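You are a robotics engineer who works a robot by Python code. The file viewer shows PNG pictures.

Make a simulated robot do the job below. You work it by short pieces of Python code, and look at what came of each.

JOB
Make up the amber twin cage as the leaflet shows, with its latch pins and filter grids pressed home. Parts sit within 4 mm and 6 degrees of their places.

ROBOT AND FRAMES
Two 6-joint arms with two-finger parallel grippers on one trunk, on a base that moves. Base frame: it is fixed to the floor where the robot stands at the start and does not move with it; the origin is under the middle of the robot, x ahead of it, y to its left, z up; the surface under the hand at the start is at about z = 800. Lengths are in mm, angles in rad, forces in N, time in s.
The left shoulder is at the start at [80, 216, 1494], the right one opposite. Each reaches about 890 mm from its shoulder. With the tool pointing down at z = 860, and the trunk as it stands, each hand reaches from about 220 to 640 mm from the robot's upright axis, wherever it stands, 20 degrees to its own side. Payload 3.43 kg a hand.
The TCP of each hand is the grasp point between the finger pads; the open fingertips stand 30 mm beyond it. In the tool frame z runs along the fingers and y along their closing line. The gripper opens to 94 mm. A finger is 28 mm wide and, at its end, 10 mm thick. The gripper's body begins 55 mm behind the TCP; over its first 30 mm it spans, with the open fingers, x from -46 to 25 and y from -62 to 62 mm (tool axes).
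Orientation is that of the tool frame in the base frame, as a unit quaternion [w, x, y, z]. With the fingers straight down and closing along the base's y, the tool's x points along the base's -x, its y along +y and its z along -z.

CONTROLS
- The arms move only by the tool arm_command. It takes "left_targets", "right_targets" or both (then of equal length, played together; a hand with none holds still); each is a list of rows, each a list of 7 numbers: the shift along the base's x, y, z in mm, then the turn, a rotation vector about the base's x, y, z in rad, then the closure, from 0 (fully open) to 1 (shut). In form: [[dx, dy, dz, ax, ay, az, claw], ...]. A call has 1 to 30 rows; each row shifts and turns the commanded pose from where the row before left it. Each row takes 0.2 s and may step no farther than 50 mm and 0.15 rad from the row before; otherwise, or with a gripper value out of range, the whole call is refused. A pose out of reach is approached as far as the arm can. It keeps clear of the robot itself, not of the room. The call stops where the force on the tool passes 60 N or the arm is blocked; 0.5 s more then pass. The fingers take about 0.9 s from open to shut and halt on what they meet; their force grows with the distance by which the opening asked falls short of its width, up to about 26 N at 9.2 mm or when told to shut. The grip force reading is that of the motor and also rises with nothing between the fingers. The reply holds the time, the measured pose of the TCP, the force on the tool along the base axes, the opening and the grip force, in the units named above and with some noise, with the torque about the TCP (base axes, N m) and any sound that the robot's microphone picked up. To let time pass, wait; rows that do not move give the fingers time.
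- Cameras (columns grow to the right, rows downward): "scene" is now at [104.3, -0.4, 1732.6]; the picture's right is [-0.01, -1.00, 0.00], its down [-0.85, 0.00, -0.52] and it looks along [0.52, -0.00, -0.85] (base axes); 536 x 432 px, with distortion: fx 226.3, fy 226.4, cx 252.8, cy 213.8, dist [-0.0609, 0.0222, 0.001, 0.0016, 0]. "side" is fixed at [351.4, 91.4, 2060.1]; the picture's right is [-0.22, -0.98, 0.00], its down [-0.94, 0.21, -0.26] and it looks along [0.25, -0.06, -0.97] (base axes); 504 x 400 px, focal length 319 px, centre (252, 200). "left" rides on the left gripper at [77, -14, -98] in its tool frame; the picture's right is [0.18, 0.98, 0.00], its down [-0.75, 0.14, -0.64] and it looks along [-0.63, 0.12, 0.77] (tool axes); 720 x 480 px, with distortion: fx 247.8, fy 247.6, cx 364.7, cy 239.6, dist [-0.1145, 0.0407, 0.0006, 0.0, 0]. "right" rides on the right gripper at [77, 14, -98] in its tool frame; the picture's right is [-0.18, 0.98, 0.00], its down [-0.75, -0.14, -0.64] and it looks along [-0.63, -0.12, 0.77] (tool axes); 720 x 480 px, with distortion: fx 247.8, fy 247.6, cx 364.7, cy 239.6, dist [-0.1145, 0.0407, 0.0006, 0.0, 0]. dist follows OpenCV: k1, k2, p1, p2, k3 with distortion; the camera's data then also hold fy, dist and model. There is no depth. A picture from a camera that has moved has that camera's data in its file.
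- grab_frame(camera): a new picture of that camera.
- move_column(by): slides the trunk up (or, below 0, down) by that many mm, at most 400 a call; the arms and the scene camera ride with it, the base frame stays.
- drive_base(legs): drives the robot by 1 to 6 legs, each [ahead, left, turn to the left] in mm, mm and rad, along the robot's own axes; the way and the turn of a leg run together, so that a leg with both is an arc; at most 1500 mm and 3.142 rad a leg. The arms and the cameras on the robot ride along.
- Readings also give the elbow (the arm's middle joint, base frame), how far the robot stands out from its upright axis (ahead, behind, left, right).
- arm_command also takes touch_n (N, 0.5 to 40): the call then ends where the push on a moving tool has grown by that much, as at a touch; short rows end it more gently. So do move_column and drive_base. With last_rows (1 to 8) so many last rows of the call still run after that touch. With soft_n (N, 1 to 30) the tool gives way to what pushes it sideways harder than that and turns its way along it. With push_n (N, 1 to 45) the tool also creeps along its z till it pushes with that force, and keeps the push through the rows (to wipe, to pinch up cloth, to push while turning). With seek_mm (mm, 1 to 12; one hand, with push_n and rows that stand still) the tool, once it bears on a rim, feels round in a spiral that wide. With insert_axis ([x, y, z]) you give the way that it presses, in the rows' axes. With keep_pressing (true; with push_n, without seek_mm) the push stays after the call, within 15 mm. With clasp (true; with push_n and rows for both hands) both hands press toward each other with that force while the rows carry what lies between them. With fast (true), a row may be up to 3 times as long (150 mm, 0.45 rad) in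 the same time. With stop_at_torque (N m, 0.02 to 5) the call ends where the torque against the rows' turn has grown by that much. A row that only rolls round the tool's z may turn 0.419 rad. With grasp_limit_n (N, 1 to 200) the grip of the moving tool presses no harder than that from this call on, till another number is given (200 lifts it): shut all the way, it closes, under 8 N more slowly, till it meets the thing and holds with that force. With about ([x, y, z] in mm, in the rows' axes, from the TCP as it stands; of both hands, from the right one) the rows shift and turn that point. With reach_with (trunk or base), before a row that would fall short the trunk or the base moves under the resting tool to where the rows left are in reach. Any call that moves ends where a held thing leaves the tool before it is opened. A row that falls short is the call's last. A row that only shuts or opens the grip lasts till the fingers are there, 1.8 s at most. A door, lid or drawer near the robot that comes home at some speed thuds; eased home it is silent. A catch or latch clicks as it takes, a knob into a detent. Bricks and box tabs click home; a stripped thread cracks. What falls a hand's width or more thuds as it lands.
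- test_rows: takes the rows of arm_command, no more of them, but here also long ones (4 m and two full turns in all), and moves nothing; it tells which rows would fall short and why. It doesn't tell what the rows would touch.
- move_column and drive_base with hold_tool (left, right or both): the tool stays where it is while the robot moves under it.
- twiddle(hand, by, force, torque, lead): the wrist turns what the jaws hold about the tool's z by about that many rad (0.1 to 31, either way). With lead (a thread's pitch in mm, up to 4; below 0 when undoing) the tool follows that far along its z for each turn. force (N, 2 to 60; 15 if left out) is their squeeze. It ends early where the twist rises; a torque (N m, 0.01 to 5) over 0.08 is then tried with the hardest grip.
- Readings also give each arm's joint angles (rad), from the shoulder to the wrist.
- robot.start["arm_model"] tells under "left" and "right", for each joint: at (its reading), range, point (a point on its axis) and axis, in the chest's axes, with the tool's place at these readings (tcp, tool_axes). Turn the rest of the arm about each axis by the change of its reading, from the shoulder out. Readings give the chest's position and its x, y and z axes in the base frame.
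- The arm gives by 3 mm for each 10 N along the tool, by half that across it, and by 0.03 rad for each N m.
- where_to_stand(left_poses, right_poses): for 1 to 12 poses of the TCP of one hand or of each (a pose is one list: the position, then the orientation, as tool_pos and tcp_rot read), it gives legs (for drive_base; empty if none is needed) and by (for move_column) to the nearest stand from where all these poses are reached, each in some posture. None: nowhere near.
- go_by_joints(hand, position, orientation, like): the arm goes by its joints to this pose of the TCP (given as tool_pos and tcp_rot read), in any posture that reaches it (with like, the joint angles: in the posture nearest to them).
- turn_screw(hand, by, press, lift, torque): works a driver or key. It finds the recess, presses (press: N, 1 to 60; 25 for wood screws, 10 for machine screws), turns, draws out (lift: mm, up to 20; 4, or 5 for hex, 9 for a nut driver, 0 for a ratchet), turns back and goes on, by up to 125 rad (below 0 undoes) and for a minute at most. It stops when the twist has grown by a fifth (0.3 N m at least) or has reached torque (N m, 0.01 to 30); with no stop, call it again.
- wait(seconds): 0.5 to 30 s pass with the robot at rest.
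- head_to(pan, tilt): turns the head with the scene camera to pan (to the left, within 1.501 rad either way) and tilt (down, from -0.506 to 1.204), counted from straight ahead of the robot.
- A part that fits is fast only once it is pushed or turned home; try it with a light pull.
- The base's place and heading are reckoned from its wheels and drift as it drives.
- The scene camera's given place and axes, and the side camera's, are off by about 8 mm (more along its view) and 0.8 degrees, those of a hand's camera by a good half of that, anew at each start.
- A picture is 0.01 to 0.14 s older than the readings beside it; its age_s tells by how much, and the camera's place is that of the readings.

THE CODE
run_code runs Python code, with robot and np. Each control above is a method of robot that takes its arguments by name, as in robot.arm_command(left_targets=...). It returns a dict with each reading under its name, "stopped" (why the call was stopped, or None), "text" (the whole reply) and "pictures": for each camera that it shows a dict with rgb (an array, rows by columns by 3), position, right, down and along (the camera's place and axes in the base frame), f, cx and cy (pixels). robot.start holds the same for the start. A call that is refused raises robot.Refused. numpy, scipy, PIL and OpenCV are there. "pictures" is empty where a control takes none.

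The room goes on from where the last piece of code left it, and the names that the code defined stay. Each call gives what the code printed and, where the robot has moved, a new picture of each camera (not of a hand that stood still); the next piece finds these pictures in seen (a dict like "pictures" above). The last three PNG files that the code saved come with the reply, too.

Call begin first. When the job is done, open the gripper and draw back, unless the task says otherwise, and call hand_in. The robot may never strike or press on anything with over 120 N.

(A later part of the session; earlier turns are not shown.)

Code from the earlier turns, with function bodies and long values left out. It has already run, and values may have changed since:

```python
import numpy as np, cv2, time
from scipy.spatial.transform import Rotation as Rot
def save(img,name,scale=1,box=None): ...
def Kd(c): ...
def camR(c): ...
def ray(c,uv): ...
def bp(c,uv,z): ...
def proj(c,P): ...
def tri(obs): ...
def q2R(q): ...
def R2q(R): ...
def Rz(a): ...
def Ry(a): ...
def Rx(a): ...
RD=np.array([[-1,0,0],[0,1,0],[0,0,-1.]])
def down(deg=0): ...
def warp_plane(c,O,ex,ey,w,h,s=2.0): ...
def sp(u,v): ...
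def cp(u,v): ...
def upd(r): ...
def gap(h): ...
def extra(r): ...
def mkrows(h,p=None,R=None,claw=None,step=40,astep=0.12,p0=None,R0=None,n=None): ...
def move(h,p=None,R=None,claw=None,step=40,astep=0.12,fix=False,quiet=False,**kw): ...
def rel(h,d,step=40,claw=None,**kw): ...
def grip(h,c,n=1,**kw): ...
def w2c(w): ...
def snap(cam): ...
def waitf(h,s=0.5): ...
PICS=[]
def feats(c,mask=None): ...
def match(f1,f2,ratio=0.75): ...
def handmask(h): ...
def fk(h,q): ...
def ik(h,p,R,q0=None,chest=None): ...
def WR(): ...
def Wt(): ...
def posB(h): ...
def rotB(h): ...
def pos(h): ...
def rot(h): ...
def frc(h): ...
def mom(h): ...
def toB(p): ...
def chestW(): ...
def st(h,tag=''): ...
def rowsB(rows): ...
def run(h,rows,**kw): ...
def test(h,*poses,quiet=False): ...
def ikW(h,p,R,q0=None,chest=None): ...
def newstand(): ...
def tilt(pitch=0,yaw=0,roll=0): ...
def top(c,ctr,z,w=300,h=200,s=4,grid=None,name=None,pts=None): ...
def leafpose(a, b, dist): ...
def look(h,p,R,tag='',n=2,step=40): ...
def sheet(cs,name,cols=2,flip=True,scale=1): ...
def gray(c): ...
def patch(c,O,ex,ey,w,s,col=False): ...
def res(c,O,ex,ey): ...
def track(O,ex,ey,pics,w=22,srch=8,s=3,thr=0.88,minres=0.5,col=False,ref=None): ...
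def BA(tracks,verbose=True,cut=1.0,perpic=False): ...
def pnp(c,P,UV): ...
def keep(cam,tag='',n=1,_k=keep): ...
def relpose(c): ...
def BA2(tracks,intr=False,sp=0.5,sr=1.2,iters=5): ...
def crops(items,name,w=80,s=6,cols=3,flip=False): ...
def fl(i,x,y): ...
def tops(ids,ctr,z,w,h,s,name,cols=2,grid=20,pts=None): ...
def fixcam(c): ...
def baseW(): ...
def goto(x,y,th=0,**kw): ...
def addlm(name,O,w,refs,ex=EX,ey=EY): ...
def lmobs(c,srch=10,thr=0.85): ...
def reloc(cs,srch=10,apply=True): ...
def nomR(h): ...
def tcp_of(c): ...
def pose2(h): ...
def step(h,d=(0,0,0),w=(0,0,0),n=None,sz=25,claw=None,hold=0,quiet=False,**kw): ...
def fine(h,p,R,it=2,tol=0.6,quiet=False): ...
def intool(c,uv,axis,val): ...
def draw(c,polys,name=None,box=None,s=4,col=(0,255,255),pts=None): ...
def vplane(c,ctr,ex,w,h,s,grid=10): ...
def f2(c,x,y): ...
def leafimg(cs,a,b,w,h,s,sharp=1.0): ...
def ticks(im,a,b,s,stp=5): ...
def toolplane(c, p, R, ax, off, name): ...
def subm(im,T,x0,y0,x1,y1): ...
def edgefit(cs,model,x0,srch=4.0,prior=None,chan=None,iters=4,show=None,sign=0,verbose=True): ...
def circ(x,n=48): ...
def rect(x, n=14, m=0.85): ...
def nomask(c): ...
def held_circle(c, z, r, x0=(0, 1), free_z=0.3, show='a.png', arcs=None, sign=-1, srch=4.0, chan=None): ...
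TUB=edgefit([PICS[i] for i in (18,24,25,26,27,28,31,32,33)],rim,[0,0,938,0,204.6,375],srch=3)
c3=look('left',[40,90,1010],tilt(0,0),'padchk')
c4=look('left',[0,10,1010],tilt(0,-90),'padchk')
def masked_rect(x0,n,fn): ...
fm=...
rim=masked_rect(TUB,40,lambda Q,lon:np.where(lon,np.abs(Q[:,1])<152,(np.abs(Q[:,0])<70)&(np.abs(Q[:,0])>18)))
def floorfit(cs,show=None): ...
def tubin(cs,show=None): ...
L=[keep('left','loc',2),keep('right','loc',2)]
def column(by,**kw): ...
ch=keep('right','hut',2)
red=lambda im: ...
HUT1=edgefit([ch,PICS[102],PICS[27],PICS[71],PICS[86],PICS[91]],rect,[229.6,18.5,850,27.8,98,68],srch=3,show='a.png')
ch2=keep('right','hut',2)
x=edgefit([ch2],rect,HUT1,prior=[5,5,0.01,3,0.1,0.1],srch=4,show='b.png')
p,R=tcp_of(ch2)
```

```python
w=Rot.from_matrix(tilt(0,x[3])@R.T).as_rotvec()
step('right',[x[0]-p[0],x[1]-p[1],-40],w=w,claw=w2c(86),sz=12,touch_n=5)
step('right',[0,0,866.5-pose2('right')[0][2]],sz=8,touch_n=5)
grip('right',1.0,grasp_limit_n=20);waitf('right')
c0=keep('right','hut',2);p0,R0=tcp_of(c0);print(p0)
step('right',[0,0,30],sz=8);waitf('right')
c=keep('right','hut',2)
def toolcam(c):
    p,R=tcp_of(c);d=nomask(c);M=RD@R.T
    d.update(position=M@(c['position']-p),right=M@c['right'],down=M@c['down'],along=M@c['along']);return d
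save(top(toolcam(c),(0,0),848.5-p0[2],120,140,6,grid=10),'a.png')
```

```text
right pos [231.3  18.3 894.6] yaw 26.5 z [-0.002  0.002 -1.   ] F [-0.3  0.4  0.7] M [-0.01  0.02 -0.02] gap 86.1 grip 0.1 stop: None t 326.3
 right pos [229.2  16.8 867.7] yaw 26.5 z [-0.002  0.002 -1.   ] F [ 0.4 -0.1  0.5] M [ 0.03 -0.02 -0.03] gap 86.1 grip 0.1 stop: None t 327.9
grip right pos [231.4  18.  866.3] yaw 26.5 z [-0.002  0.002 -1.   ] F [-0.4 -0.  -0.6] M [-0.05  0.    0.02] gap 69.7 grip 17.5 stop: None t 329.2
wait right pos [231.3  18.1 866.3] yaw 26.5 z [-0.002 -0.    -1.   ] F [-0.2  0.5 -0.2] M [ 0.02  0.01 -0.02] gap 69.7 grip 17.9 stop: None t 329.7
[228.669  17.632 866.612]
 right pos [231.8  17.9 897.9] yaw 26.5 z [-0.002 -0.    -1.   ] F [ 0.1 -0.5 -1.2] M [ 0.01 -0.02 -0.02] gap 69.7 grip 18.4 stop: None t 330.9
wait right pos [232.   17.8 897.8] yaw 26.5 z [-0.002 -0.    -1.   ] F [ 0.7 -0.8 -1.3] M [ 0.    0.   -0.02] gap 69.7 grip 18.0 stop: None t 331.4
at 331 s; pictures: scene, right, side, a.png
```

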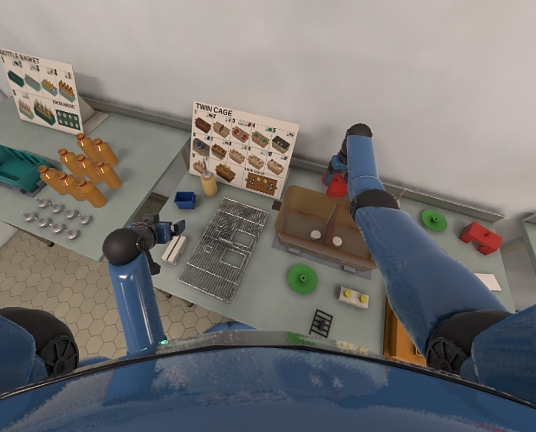

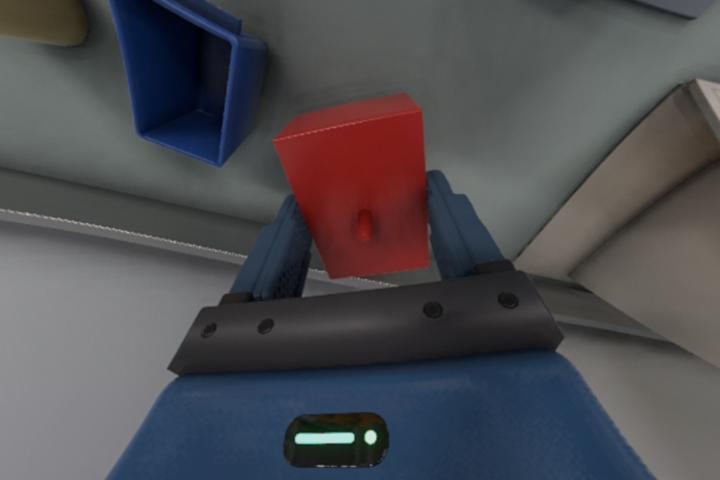

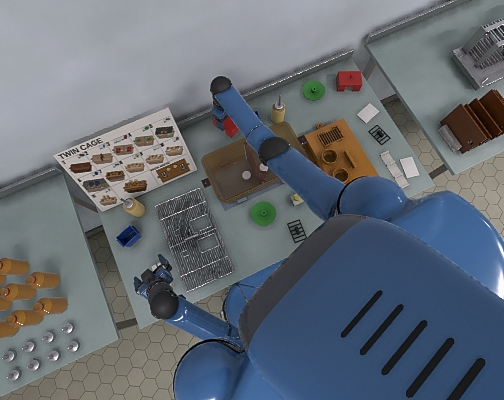

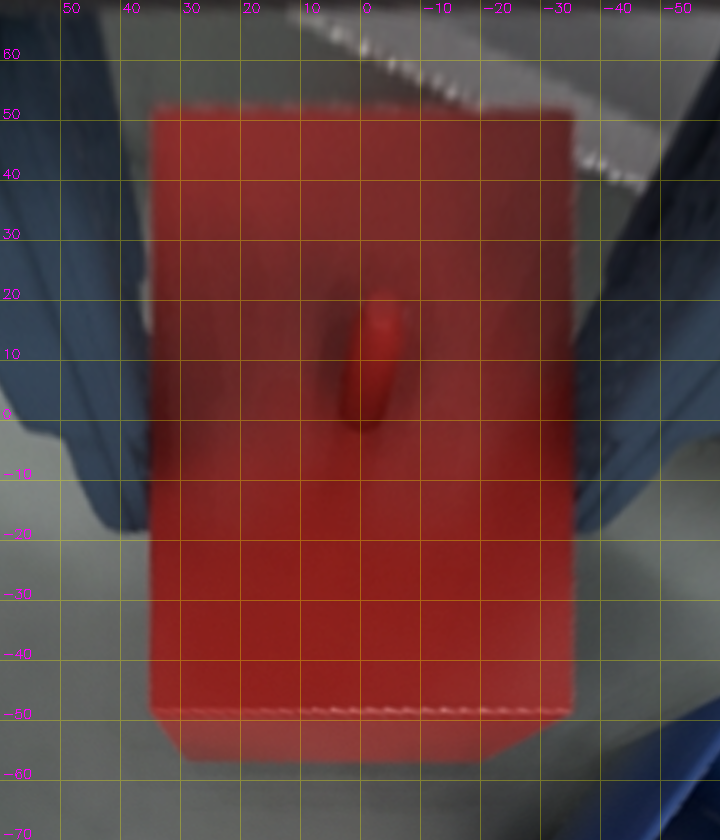

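```python
column(143)
ok=test('right',([150,60,1030],tilt(0,15)),([-2.5,111,1025],tilt(0,0)),([-2.5,111,870],None))
if ok:
    move('right',[150,60,1030],tilt(0,15),step=30,quiet=True);move('right',[-2.5,111,1025],tilt(0,0),step=30,quiet=True)
    fine('right',[-2.5,111.3,1010],tilt(0,0),it=1)
    c=keep('right','hutplace',2);p,R=tcp_of(c);t=tubin([c]);f=floorfit([c]);print(p)
    move('right',[-2.5,111.3,945],tilt(0,0),step=15,touch_n=5);upd(robot.wait(seconds=0.5))
    c2=keep('right','hutplace',2);p,R=tcp_of(c2);f=floorfit([c2]);print(p,Rot.from_matrix(R@tilt(0).T).as_rotvec()*1000)
    tops([c,c2],(0,90),806.7,200,180,3.8,'a.png',grid=10)
```

```text
column 143 None chest z 1489.8 L [-227.  485. 1136.] R [ 231.   17. 1039.]
right 5 rows: every row is in reach
fine right [  -2.   112.  1010.2] err [0.5 0.7 0.2] [-4.5 -0.7  0.8] F [-0.1  0.5 -0.4]
fit [ -1.31   1.53 940.16  -0.01 204.5  374.47] n 55 med 0.12 inl 0.93
fit [ -2.64   2.34 807.84  -0.14 141.5  311.51] n 47 med 0.24 inl 0.77
[  -2.009  112.702 1010.482]
 right pos [ -1.2 111.5 945.6] yaw 0.0 z [-0.004  0.004 -1.   ] F [-0.9 -0.1  0.6] M [-0.01 -0.02  0.02] gap 69.7 grip 18.3 stop: None t 340.6
fit [ -2.1    1.31 805.6   -0.18 141.48 311.5 ] n 54 med 0.22 inl 0.76
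[ -1.959 111.335 945.06 ] [ 2.878  3.008 -0.342]
at 341 s; pictures: scene, right, left, side, a.png
```

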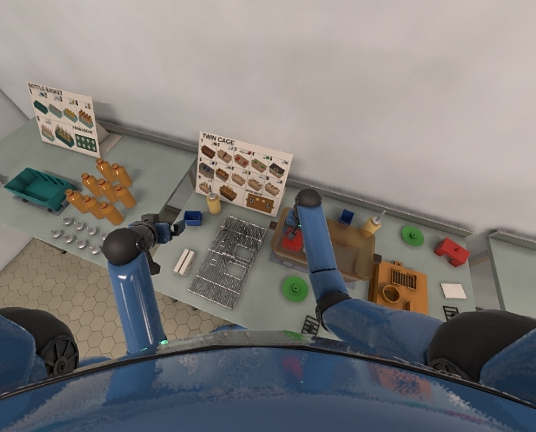

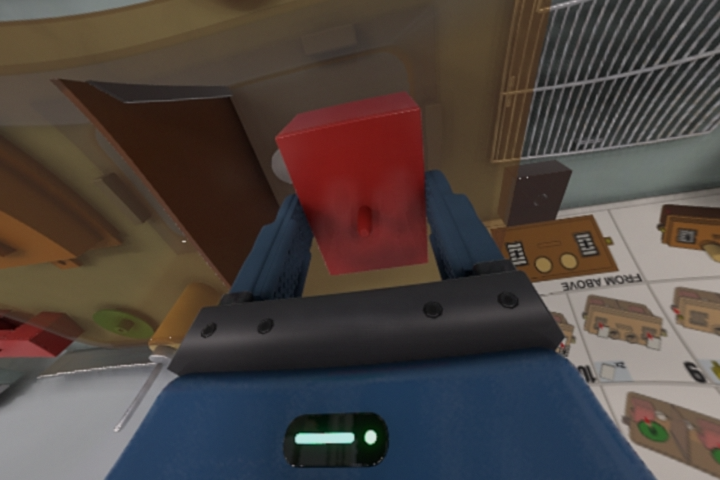

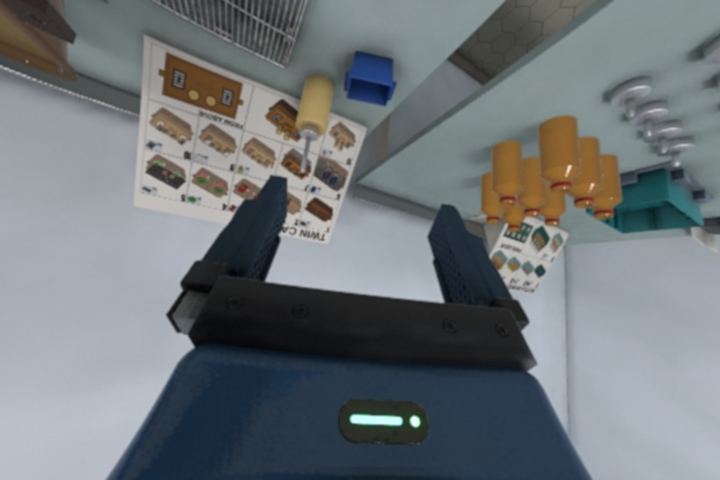

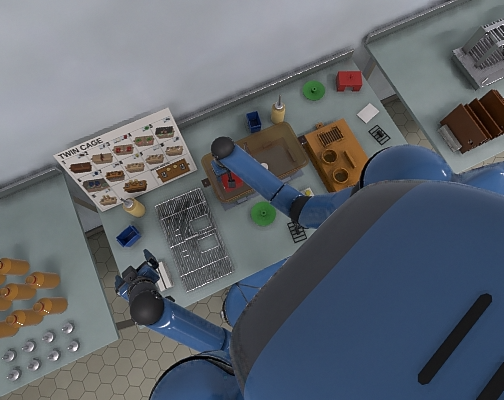

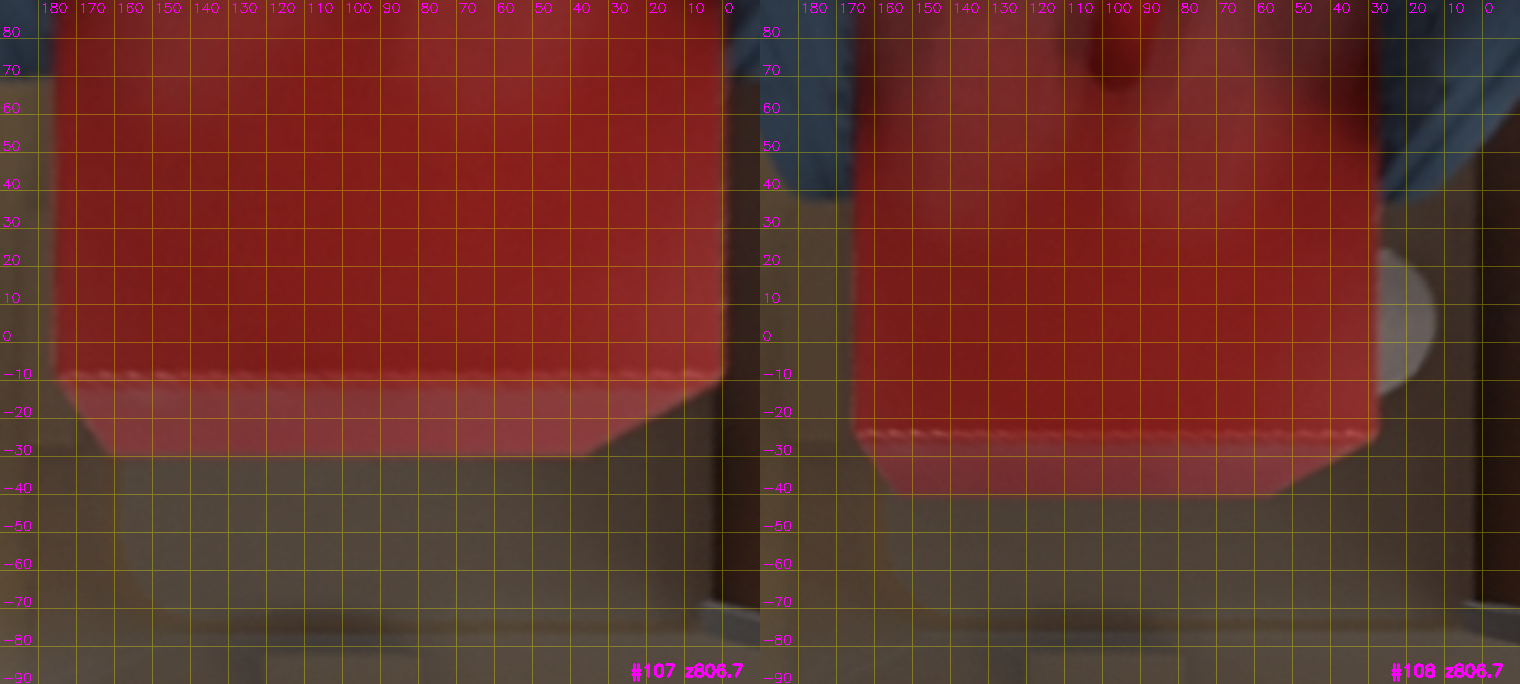

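```python
def held_rect(c,z,L,Wd,x0=(0,0),yaw=0,show=None,srch=3,fn=None,zfree=5):
    mod=masked_rect([0,0,0,0,L,Wd],24,fn or (lambda Q,lon:np.where(lon,np.abs(Q[:,1])<0.45*Wd,(np.abs(Q[:,0])>20)&(np.abs(Q[:,0])<0.46*L))))
    x=edgefit([toolcam(c)],mod,[x0[0],x0[1],-z,yaw,L,Wd],prior=[9,9,zfree,3,0.02,0.02],srch=srch,show=show)
    return x
for cc in (PICS[106],c,c2): hx=held_rect(cc,18,100,70,(1.3,-0.3),show='b.png')
def heldW(c,hx):
    p,R=tcp_of(c);return p+R@RD.T@hx[:3],R@RD.T@Rz(np.radians(hx[3]))
hp,hR=heldW(c2,hx);print('hut top centre',hp,'bottom',hp-49*hR[:,2])
d=np.array([-1.3,111.0,0])-(hp-49*hR[:,2]);print(d)
step('right',[d[0],d[1],-58],w=[-0.002,-0.002,0],sz=10,touch_n=4);upd(robot.wait(seconds=0.5))
c3=keep('right','hutplace',2);hx=held_rect(c3,-hx[2],100,70,hx[:2]);hp,hR=heldW(c3,hx);print('hut bottom',hp-49*hR[:,2],np.degrees(np.arctan2(hR[1,0],hR[0,0])));f=floorfit([c3])
tops([c3],(0,90),806.7,200,180,5,'a.png',grid=10,cols=1)
```

```text
fit [  2.    -0.14 -17.77   0.02 100.    70.  ] n 64 med 0.11 inl 0.91
fit [  2.03  -0.29 -22.07   0.04 100.    70.  ] n 63 med 0.09 inl 0.98
fit [  2.1   -0.25 -22.28  -0.06 100.    70.  ] n 63 med 0.07 inl 0.95
hut top centre [  0.077 111.151 922.771] bottom [ -0.07  111.292 873.772]
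[  -1.23    -0.292 -873.772]
 right pos [ -2.3 110.6 889.5] yaw 0.0 z [-0.004  0.004 -1.   ] F [ 0.3  0.3 -0.1] M [ 0.02 -0.01 -0.02] gap 69.7 grip 18.3 stop: None t 343.8
fit [  2.06  -0.33 -22.29  -0.05 100.    70.  ] n 62 med 0.13 inl 0.94
hut bottom [ -2.015 111.387 817.465] 0.012690369834142347
fit [ -2.49  -4.56 806.68   0.27 141.47 311.5 ] n 54 med 0.33 inl 0.72
at 344 s; pictures: scene, right, side, b.png, a.png
```

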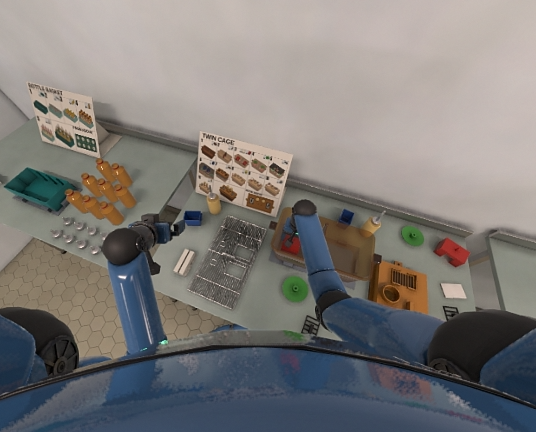

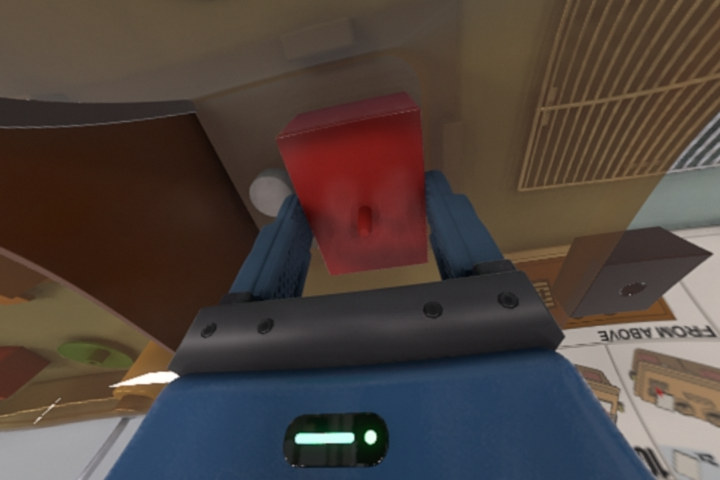

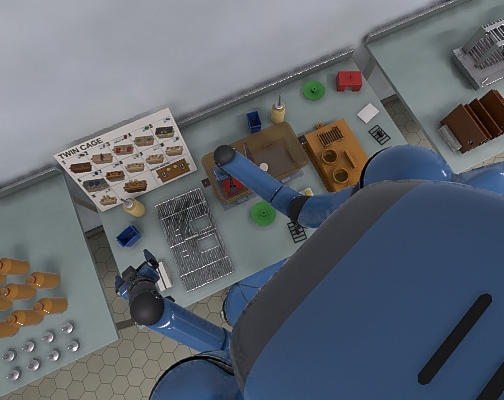

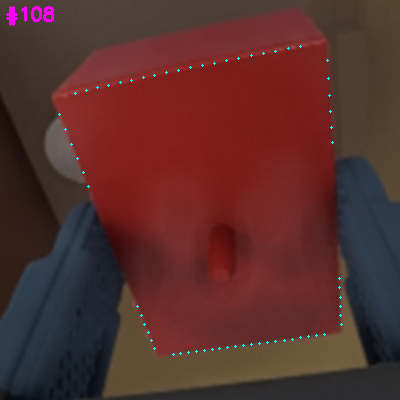

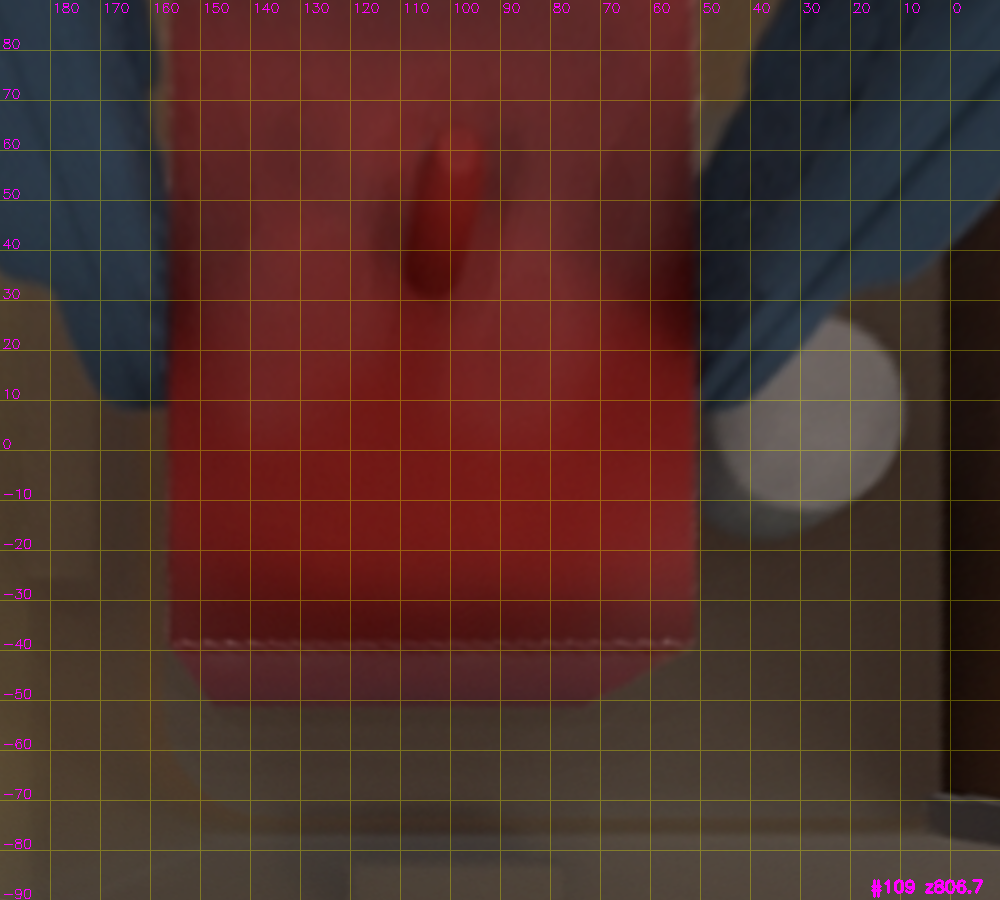

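```python
step('right',[0,-0.5,-6],sz=3,touch_n=3,hold=2)
r=step('right',[0,0,-10],sz=1,touch_n=2.5)
if r['stopped'] and pos('right')[2]<882:
    grip('right',w2c(77));step('right',[0,0,20],sz=5,touch_n=5);step('right',[0,-3,120],sz=25)
    c4=look('right',[40,120,1025],tilt(0,0),'hutchk');c3=look('right',[0,130,1025],tilt(0,90),'hutchk')
    for cc in(c4,c3):
        x=edgefit([cc],rect,[-1.5,111,855.7,0,100,70],prior=[9,9,1,3,0.05,0.05],srch=3);t=tubin([cc]);print('hut rel rim',x[:2]-t[:2],x[3]-t[3])
    tops([c4,c3],(0,110),855.7,140,160,5,'a.png',grid=10)
```

```text
right pos [ -4.4 109.9 882.4] yaw 0.0 z [-0.004  0.004 -1.   ] F [-0.6 -0.2 -0.3] M [ 0.01 -0.02  0.03] gap 69.7 grip 18.1 stop: None t 345.6
 right pos [ -2.7 111.  877.9] yaw 0.0 z [-0.005  0.005 -1.   ] F [ 1.  -0.4 -0.4] M [-0.01 -0.03  0.02] gap 69.7 grip 17.9 stop: stopped in row 6 (right hand): the force on the tool changed by as much as was asked; the commanded pose now lies on the row's line, as far along as the tool got t 347.3
   >> stopped in row 6 (right hand): the force on the tool changed by as much as was asked; the commanded pose now lies on the row's line, as far along as the tool got
grip right pos [ -1.5 111.  878.8] yaw 0.0 z [-0.004  0.004 -1.   ] F [ 0.4 -0.1  0. ] M [-0.04 -0.02  0.  ] gap 76.8 grip 0.1 stop: None t 348.3
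 right pos [ -3.2 110.5 897.4] yaw 0.0 z [-0.004  0.004 -1.   ] F [-0.7  0.5  0.2] M [0.02 0.01 0.02] gap 76.8 grip 0.1 stop: None t 349.5
 right pos [  -5.5  106.9 1018.1] yaw 0.0 z [-0.003  0.006 -1.   ] F [ 0.6 -0.5 -0.4] M [-0.02  0.    0.01] gap 76.8 grip 0.0 stop: None t 350.9
fit [ -2.86 112.22 856.17  -0.11  98.87  70.01] n 56 med 0.09 inl 1.0
fit [ -2.09   1.48 938.74  -0.06 204.5  374.47] n 42 med 0.07 inl 1.0
hut rel rim [ -0.775 110.737] -0.05363152111917487
fit [ -2.52 112.55 855.55  -0.13  99.99  70.44] n 56 med 0.11 inl 0.95
fit [ -1.98   0.74 939.87  -0.25 204.5  374.47] n 40 med 0.08 inl 0.9
hut rel rim [ -0.545 111.81 ] 0.117857001847647
at 356 s; pictures: scene, right, side, a.png
```

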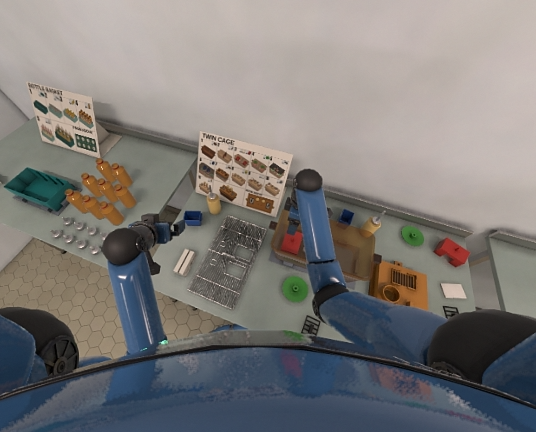

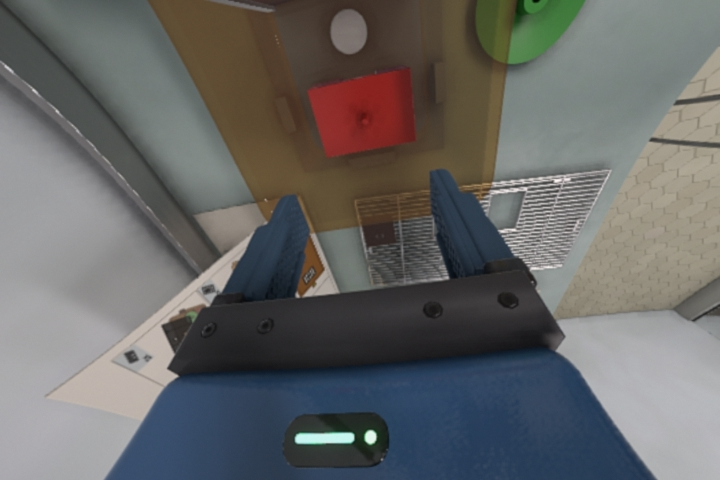

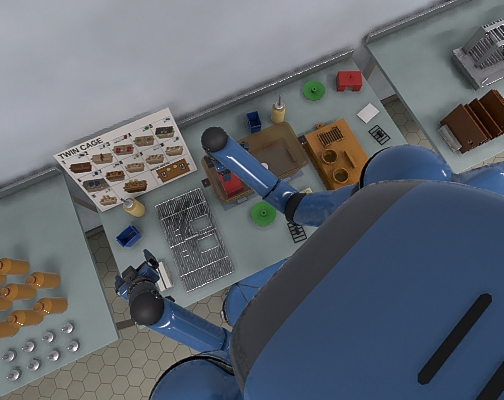

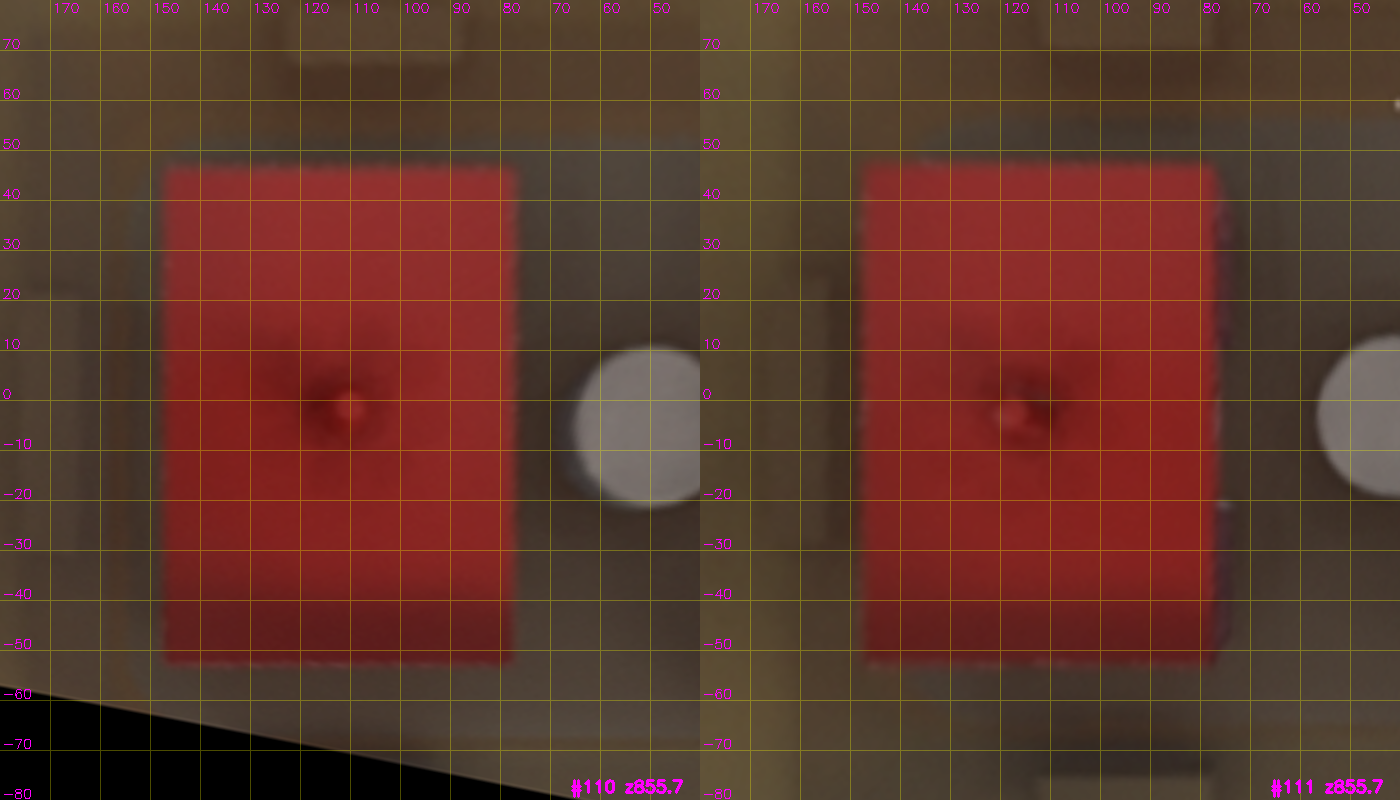

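```python
move('right',[-20,100,1030],tilt(0,0),claw=0,quiet=True)
goto(-532,-245,np.radians(20));upd(robot.wait(seconds=0.5))
L=[keep('left','loc',2),keep('right','loc',2)]
L.append(look('right',[-130,-130,1020],tilt(0,20),'loc'))
L.append(look('right',[20,-130,1030],tilt(0,0),'loc'))
look('right',[30,-400,1030],tilt(0,20),'x')
L.append(look('right',[190,-480,1020],tilt(0,40),'hut'))
reloc(L)
tubin([c for c in L if c is not None])
L.append(look('right',[197,-558,1000],tilt(0,66),'hut'))
sheet(L,'a.png')
HUT2=edgefit(L[-2:],rect,[197.5,-558,849.5,66.5,100,70],prior=[9,9,2,5,0.05,0.05],srch=4,show='b.png')
```

```text
drive stop: None [-531.768 -242.384    0.345]
   !! off target by [-4.237  0.06   1.3  ]
reloc dx,dy,dth(mrad) [-0.93 -0.86 -0.7 ] shift at tub [-0.76 -1.23  0.  ]
 pic 112 1 med 0.24 [-0.6 -0.5 -0.6  0.3 -0.6  0.1] {'jigFL': 0.2}
 pic 113 2 med 1.27 [ 1.  -0.1 -0.1  0.2  0.8  0.4] {'tabR': 2.2, 'jigFR': 0.4}
 pic 114 9 med 0.38 [ 1.1 -0.6  1.1 -0.4  0.   0.5] {'pinblock0': 0.7, 'pinblock1': 0.1, 'pinblock2': 0.4, 'pinblock3': 0.2, 'jigFR': 0.9, 'jigFL': 0.8, 'wheel': 0.4}
 pic 115 2 med 0.22 [ 0.4 -0.1 -0.7 -0.1 -0.2  0.8] {'jigFR': 0.2}
fit [ -1.72  -0.59 938.66  -0.02 204.5  374.47] n 135 med 0.37 inl 0.66
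fit [ 200.07 -558.79  849.16   64.61   99.97   69.95] n 107 med 0.22 inl 0.86
at 374 s; pictures: scene, right, left, side, a.png, b.png
```

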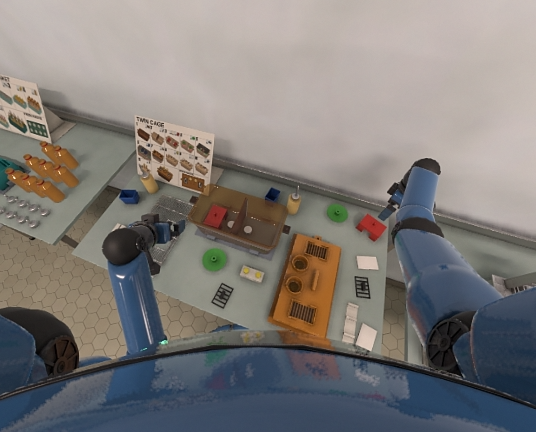

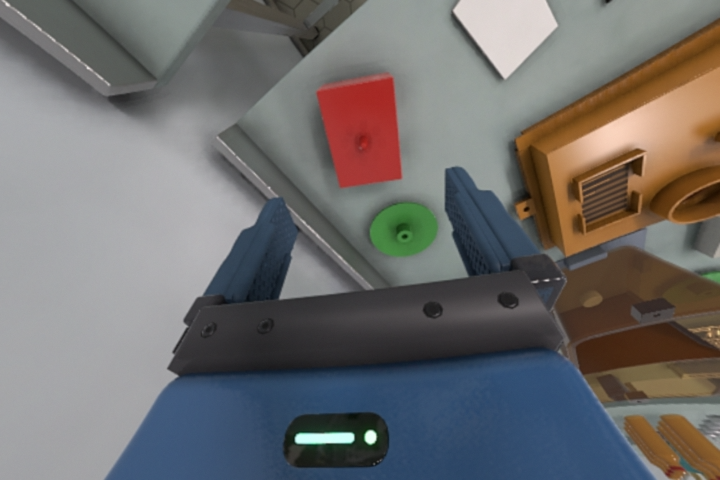

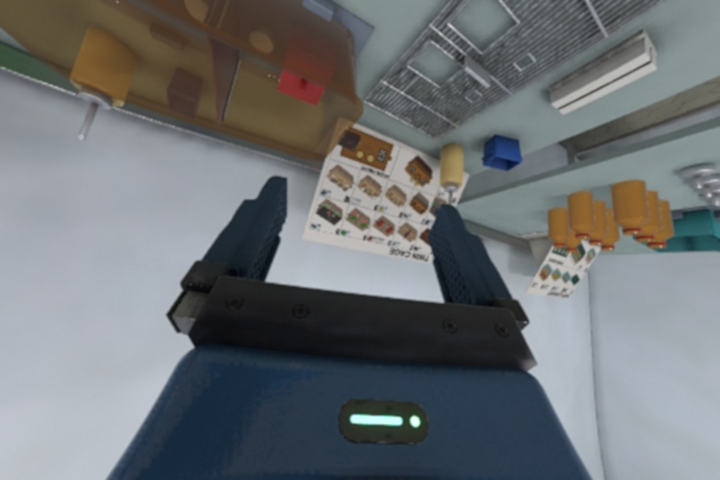

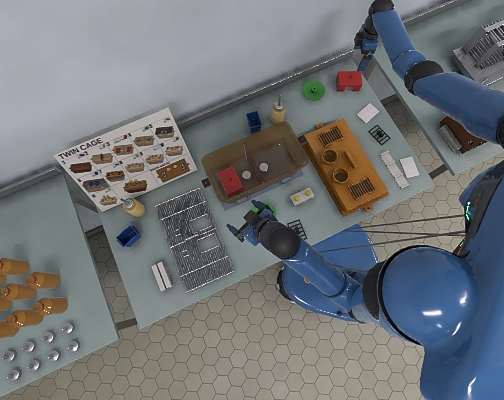

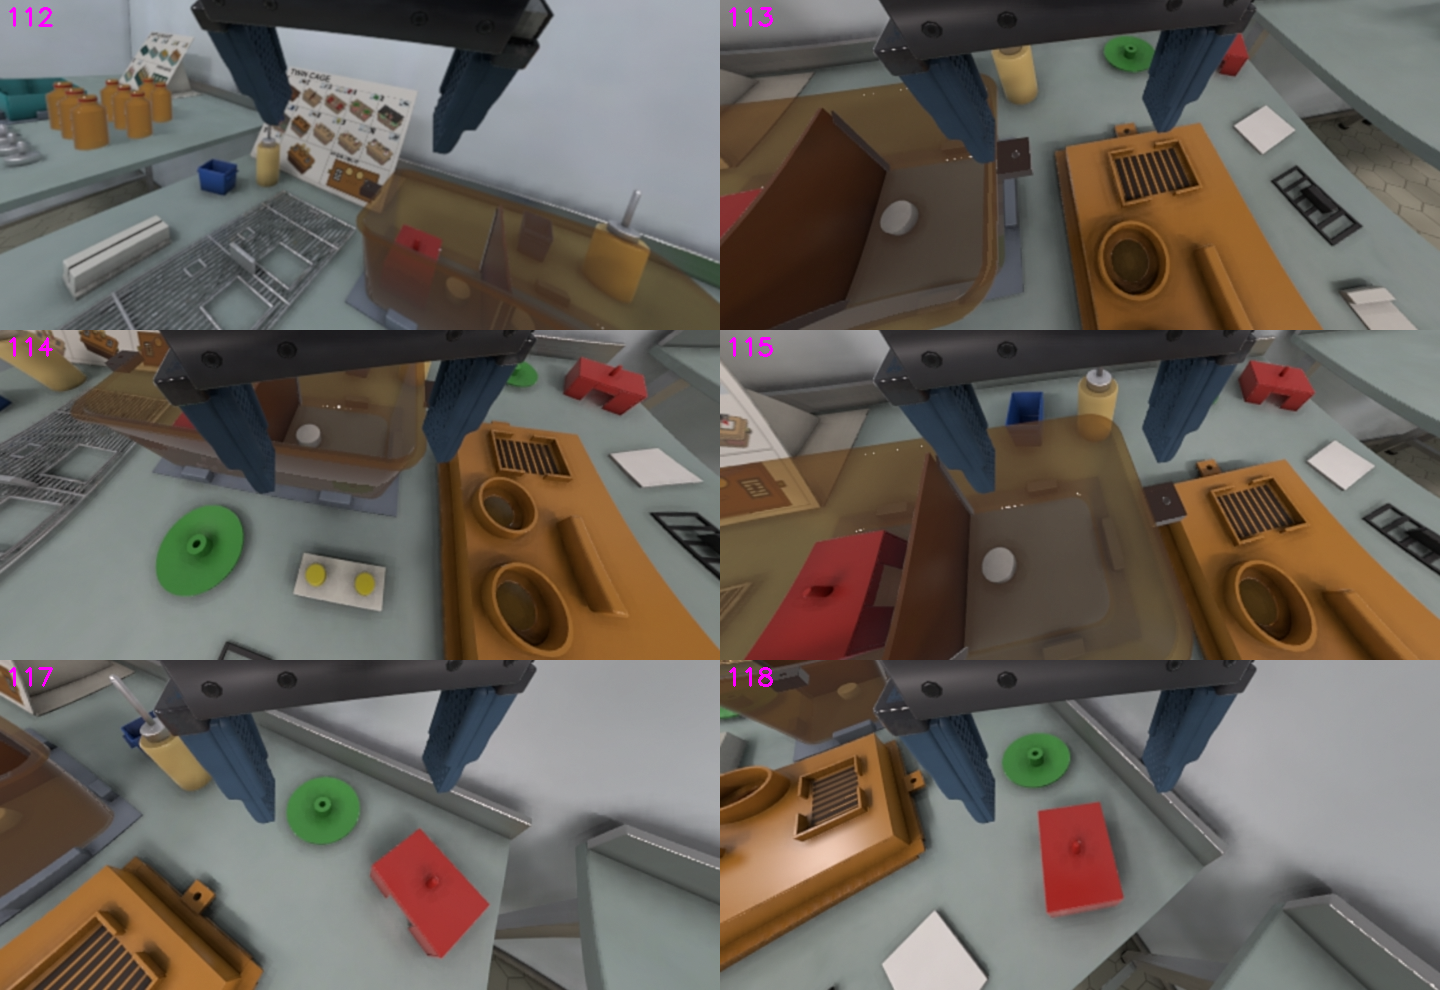

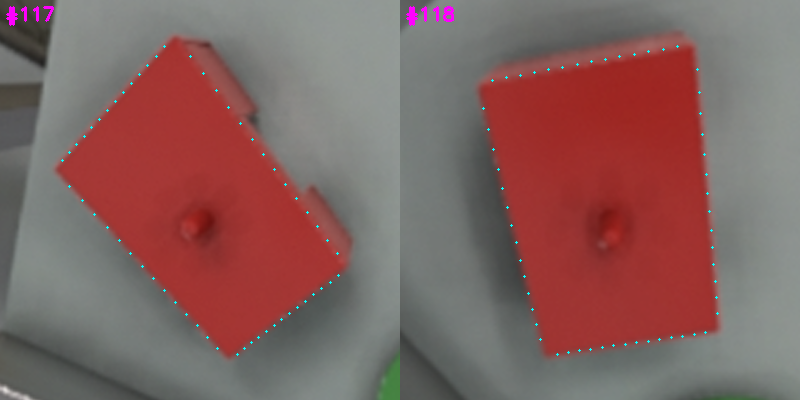

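```python
move('right',[200,-558.8,1040],tilt(0,64.6),quiet=True)
column(-120);upd(robot.wait(seconds=0.5))
ch2=keep('right','hut',2)
x=edgefit([ch2],rect,HUT2,prior=[5,5,0.01,3,0.1,0.1],srch=4);p,R=tcp_of(ch2);print(p,R.T@(x[:3]-p))
if test('right',([x[0],x[1],860],tilt(0,x[3]))):
    w=Rot.from_matrix(tilt(0,x[3])@R.T).as_rotvec()
    step('right',[x[0]-p[0],x[1]-p[1],-20],w=w,claw=w2c(86),sz=12,touch_n=5)
    step('right',[0,0,863.5-pose2('right')[0][2]],sz=8,touch_n=5)
    grip('right',1.0,grasp_limit_n=200);waitf('right')
    c0=keep('right','hut',2);p0,R0=tcp_of(c0);print(p0)
    step('right',[0,0,40],sz=8);waitf('right')
    c=keep('right','hut',2);hx=held_rect(c,p0[2]-849,100,70,(0,0),show='b.png')
```

```text
column -120 None chest z 1370.5 L [-228.  138. 1020.] R [ 200. -559.  922.]
fit [ 198.49 -559.27  849.16   64.6    98.61   69.54] n 56 med 0.07 inl 0.89
[ 198.74  -559.82   920.192] [-0.546  0.079 71.037]
right 1 rows: every row is in reach
 right pos [ 199.4 -560.1  901.5] yaw 64.5 z [ 0.005 -0.002 -1.   ] F [ 0.5 -0.  -0.4] M [-0.02 -0.05  0.01] gap 85.7 grip 0.1 stop: None t 378.3
 right pos [ 199.1 -559.8  863.1] yaw 64.5 z [ 0.003 -0.001 -1.   ] F [-1.2  0.4  0.9] M [-0.01 -0.01 -0.03] gap 85.7 grip 0.1 stop: None t 380.1
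grip right pos [ 199.1 -560.1  863.1] yaw 64.5 z [ 0.003 -0.001 -1.   ] F [-0.5  0.4 -0.2] M [ 0.03 -0.04  0.05] gap 69.4 grip 25.7 stop: None t 381.4
wait right pos [ 199.1 -560.1  863.3] yaw 64.5 z [ 0.003 -0.001 -1.   ] F [ 0.3  0.3 -0.2] M [-0.   -0.01  0.02] gap 69.4 grip 25.6 stop: None t 381.9
[ 198.921 -560.483  863.795]
 right pos [ 199.5 -559.7  902.7] yaw 64.5 z [ 0.003 -0.001 -1.   ] F [ 1.   0.3 -0.4] M [ 0.01 -0.   -0.01] gap 69.4 grip 25.9 stop: None t 383.3
wait right pos [ 199.7 -559.7  902.5] yaw 64.5 z [ 0.003 -0.001 -1.   ] F [-0.3  0.2 -1.2] M [ 0.   -0.03 -0.01] gap 69.4 grip 26.0 stop: None t 383.8
fit [  2.18  -0.18 -13.44  -0.09 100.    70.  ] n 64 med 0.22 inl 0.84
at 384 s; pictures: scene, right, left, side, b.png
```

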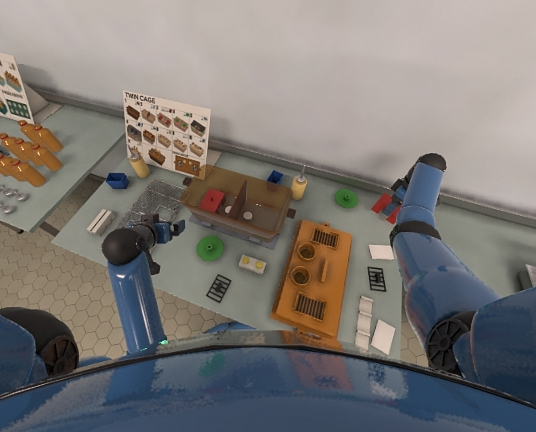

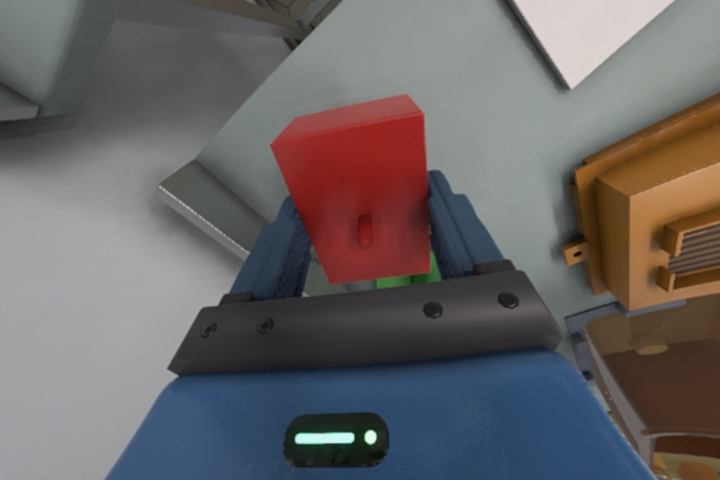

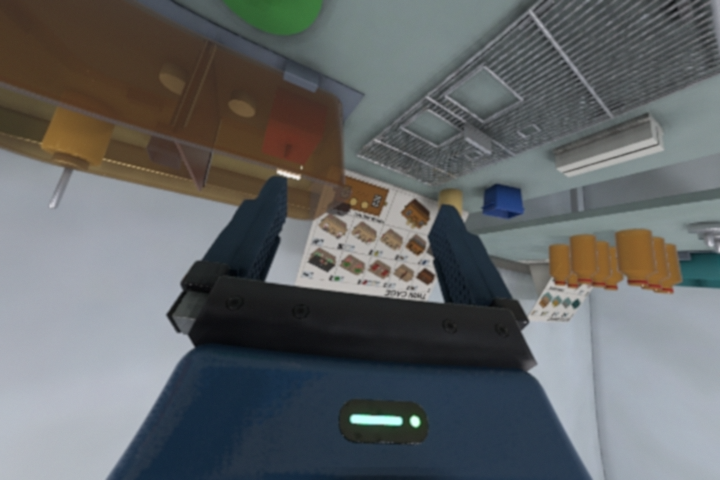

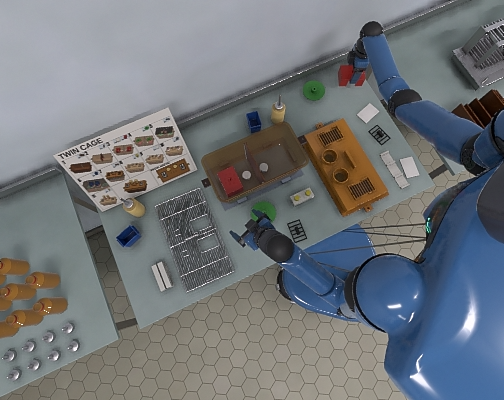

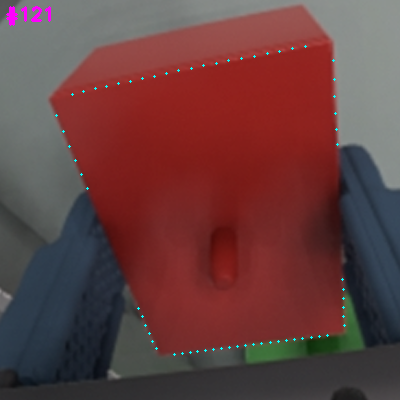

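```python
column(123,touch_n=20)
ok=test('right',([70,-420,1025],tilt(0,30)),([-3,-250,1022],tilt(0,0)),([-3,-110,1020],None),([-3,-110,866],None))
if ok:
    move('right',[70,-420,1025],tilt(0,30),step=25,astep=0.08,quiet=True);move('right',[-3,-250,1022],tilt(0,0),step=25,astep=0.08,quiet=True)
    move('right',[-3.5,-110,1020],tilt(0,0),step=25,quiet=True)
    fine('right',[-3.5,-110,1005],tilt(0,0),it=1)
    c=keep('right','hutplace',2);p,R=tcp_of(c);t=tubin([c]);hx=held_rect(c,-hx[2],100,70,hx[:2]);hp,hR=heldW(c,hx);hb=hp-49*hR[:,2];print('hut bottom',hb)
    step('right',[t[0]-hb[0],t[1]-110-hb[1],-60],sz=15,touch_n=4);upd(robot.wait(seconds=0.5))
    c2=keep('right','hutplace',2);f=floorfit([c2]);hx=held_rect(c2,-hx[2],100,70,hx[:2]);hp,hR=heldW(c2,hx);hb=hp-49*hR[:,2];print('hut bottom',hb,hR[:,2])
    step('right',[0,0,818-hb[2]],sz=10,touch_n=4);upd(robot.wait(seconds=0.5))
    c3=keep('right','hutplace',2);hx=held_rect(c3,-hx[2],100,70,hx[:2]);hp,hR=heldW(c3,hx);print('hut bottom',hp-49*hR[:,2],np.degrees(np.arctan2(hR[1,0],hR[0,0])))
    tops([c2,c3],(0,-90),806.7,200,180,4,'a.png',grid=10)
```

```text
column 123 None chest z 1493.3 L [-230.  137. 1141.] R [ 200. -560. 1025.]
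right 7 rows: every row is in reach
fine right [  -3.2 -110.6 1004.8] err [ 0.3 -0.6 -0.2] [ 3.5 -1.2 -2.5] F [0.1 0.7 0.5]
fit [ -1.22   0.79 938.88  -0.02 204.5  374.47] n 23 med 0.13 inl 1.0
fit [  0.66  -0.21 -12.28  -0.15 100.    70.  ] n 63 med 0.24 inl 0.73
hut bottom [  -2.601 -110.662  943.406]
 right pos [  -1.4 -108.8  947.3] yaw -0.2 z [ 0.002  0.004 -1.   ] F [-0.4  0.2 -0.2] M [ 0.01 -0.02  0.  ] gap 69.4 grip 25.2 stop: None t 401.5
fit [ -2.66   1.21 806.68   0.01 141.49 311.49] n 42 med 0.29 inl 0.69
fit [  0.76   0.12 -12.62   0.16 100.    70.  ] n 63 med 0.32 inl 0.71
hut bottom [  -1.383 -108.139  884.546] [-0.001 -0.002  1.   ]
 right pos [  -3.7 -109.9  879.3] yaw -0.2 z [ 0.002  0.004 -1.   ] F [ 0.   1.  -0.6] M [-0.01  0.04 -0.01] gap 69.4 grip 25.9 stop: None t 405.1
fit [  1.7   -0.13 -13.39  -0.01 100.    70.  ] n 63 med 0.17 inl 0.87
hut bottom [  -1.988 -109.8    817.094] -0.20308123094101285
at 406 s; pictures: scene, right, left, side, a.png
```

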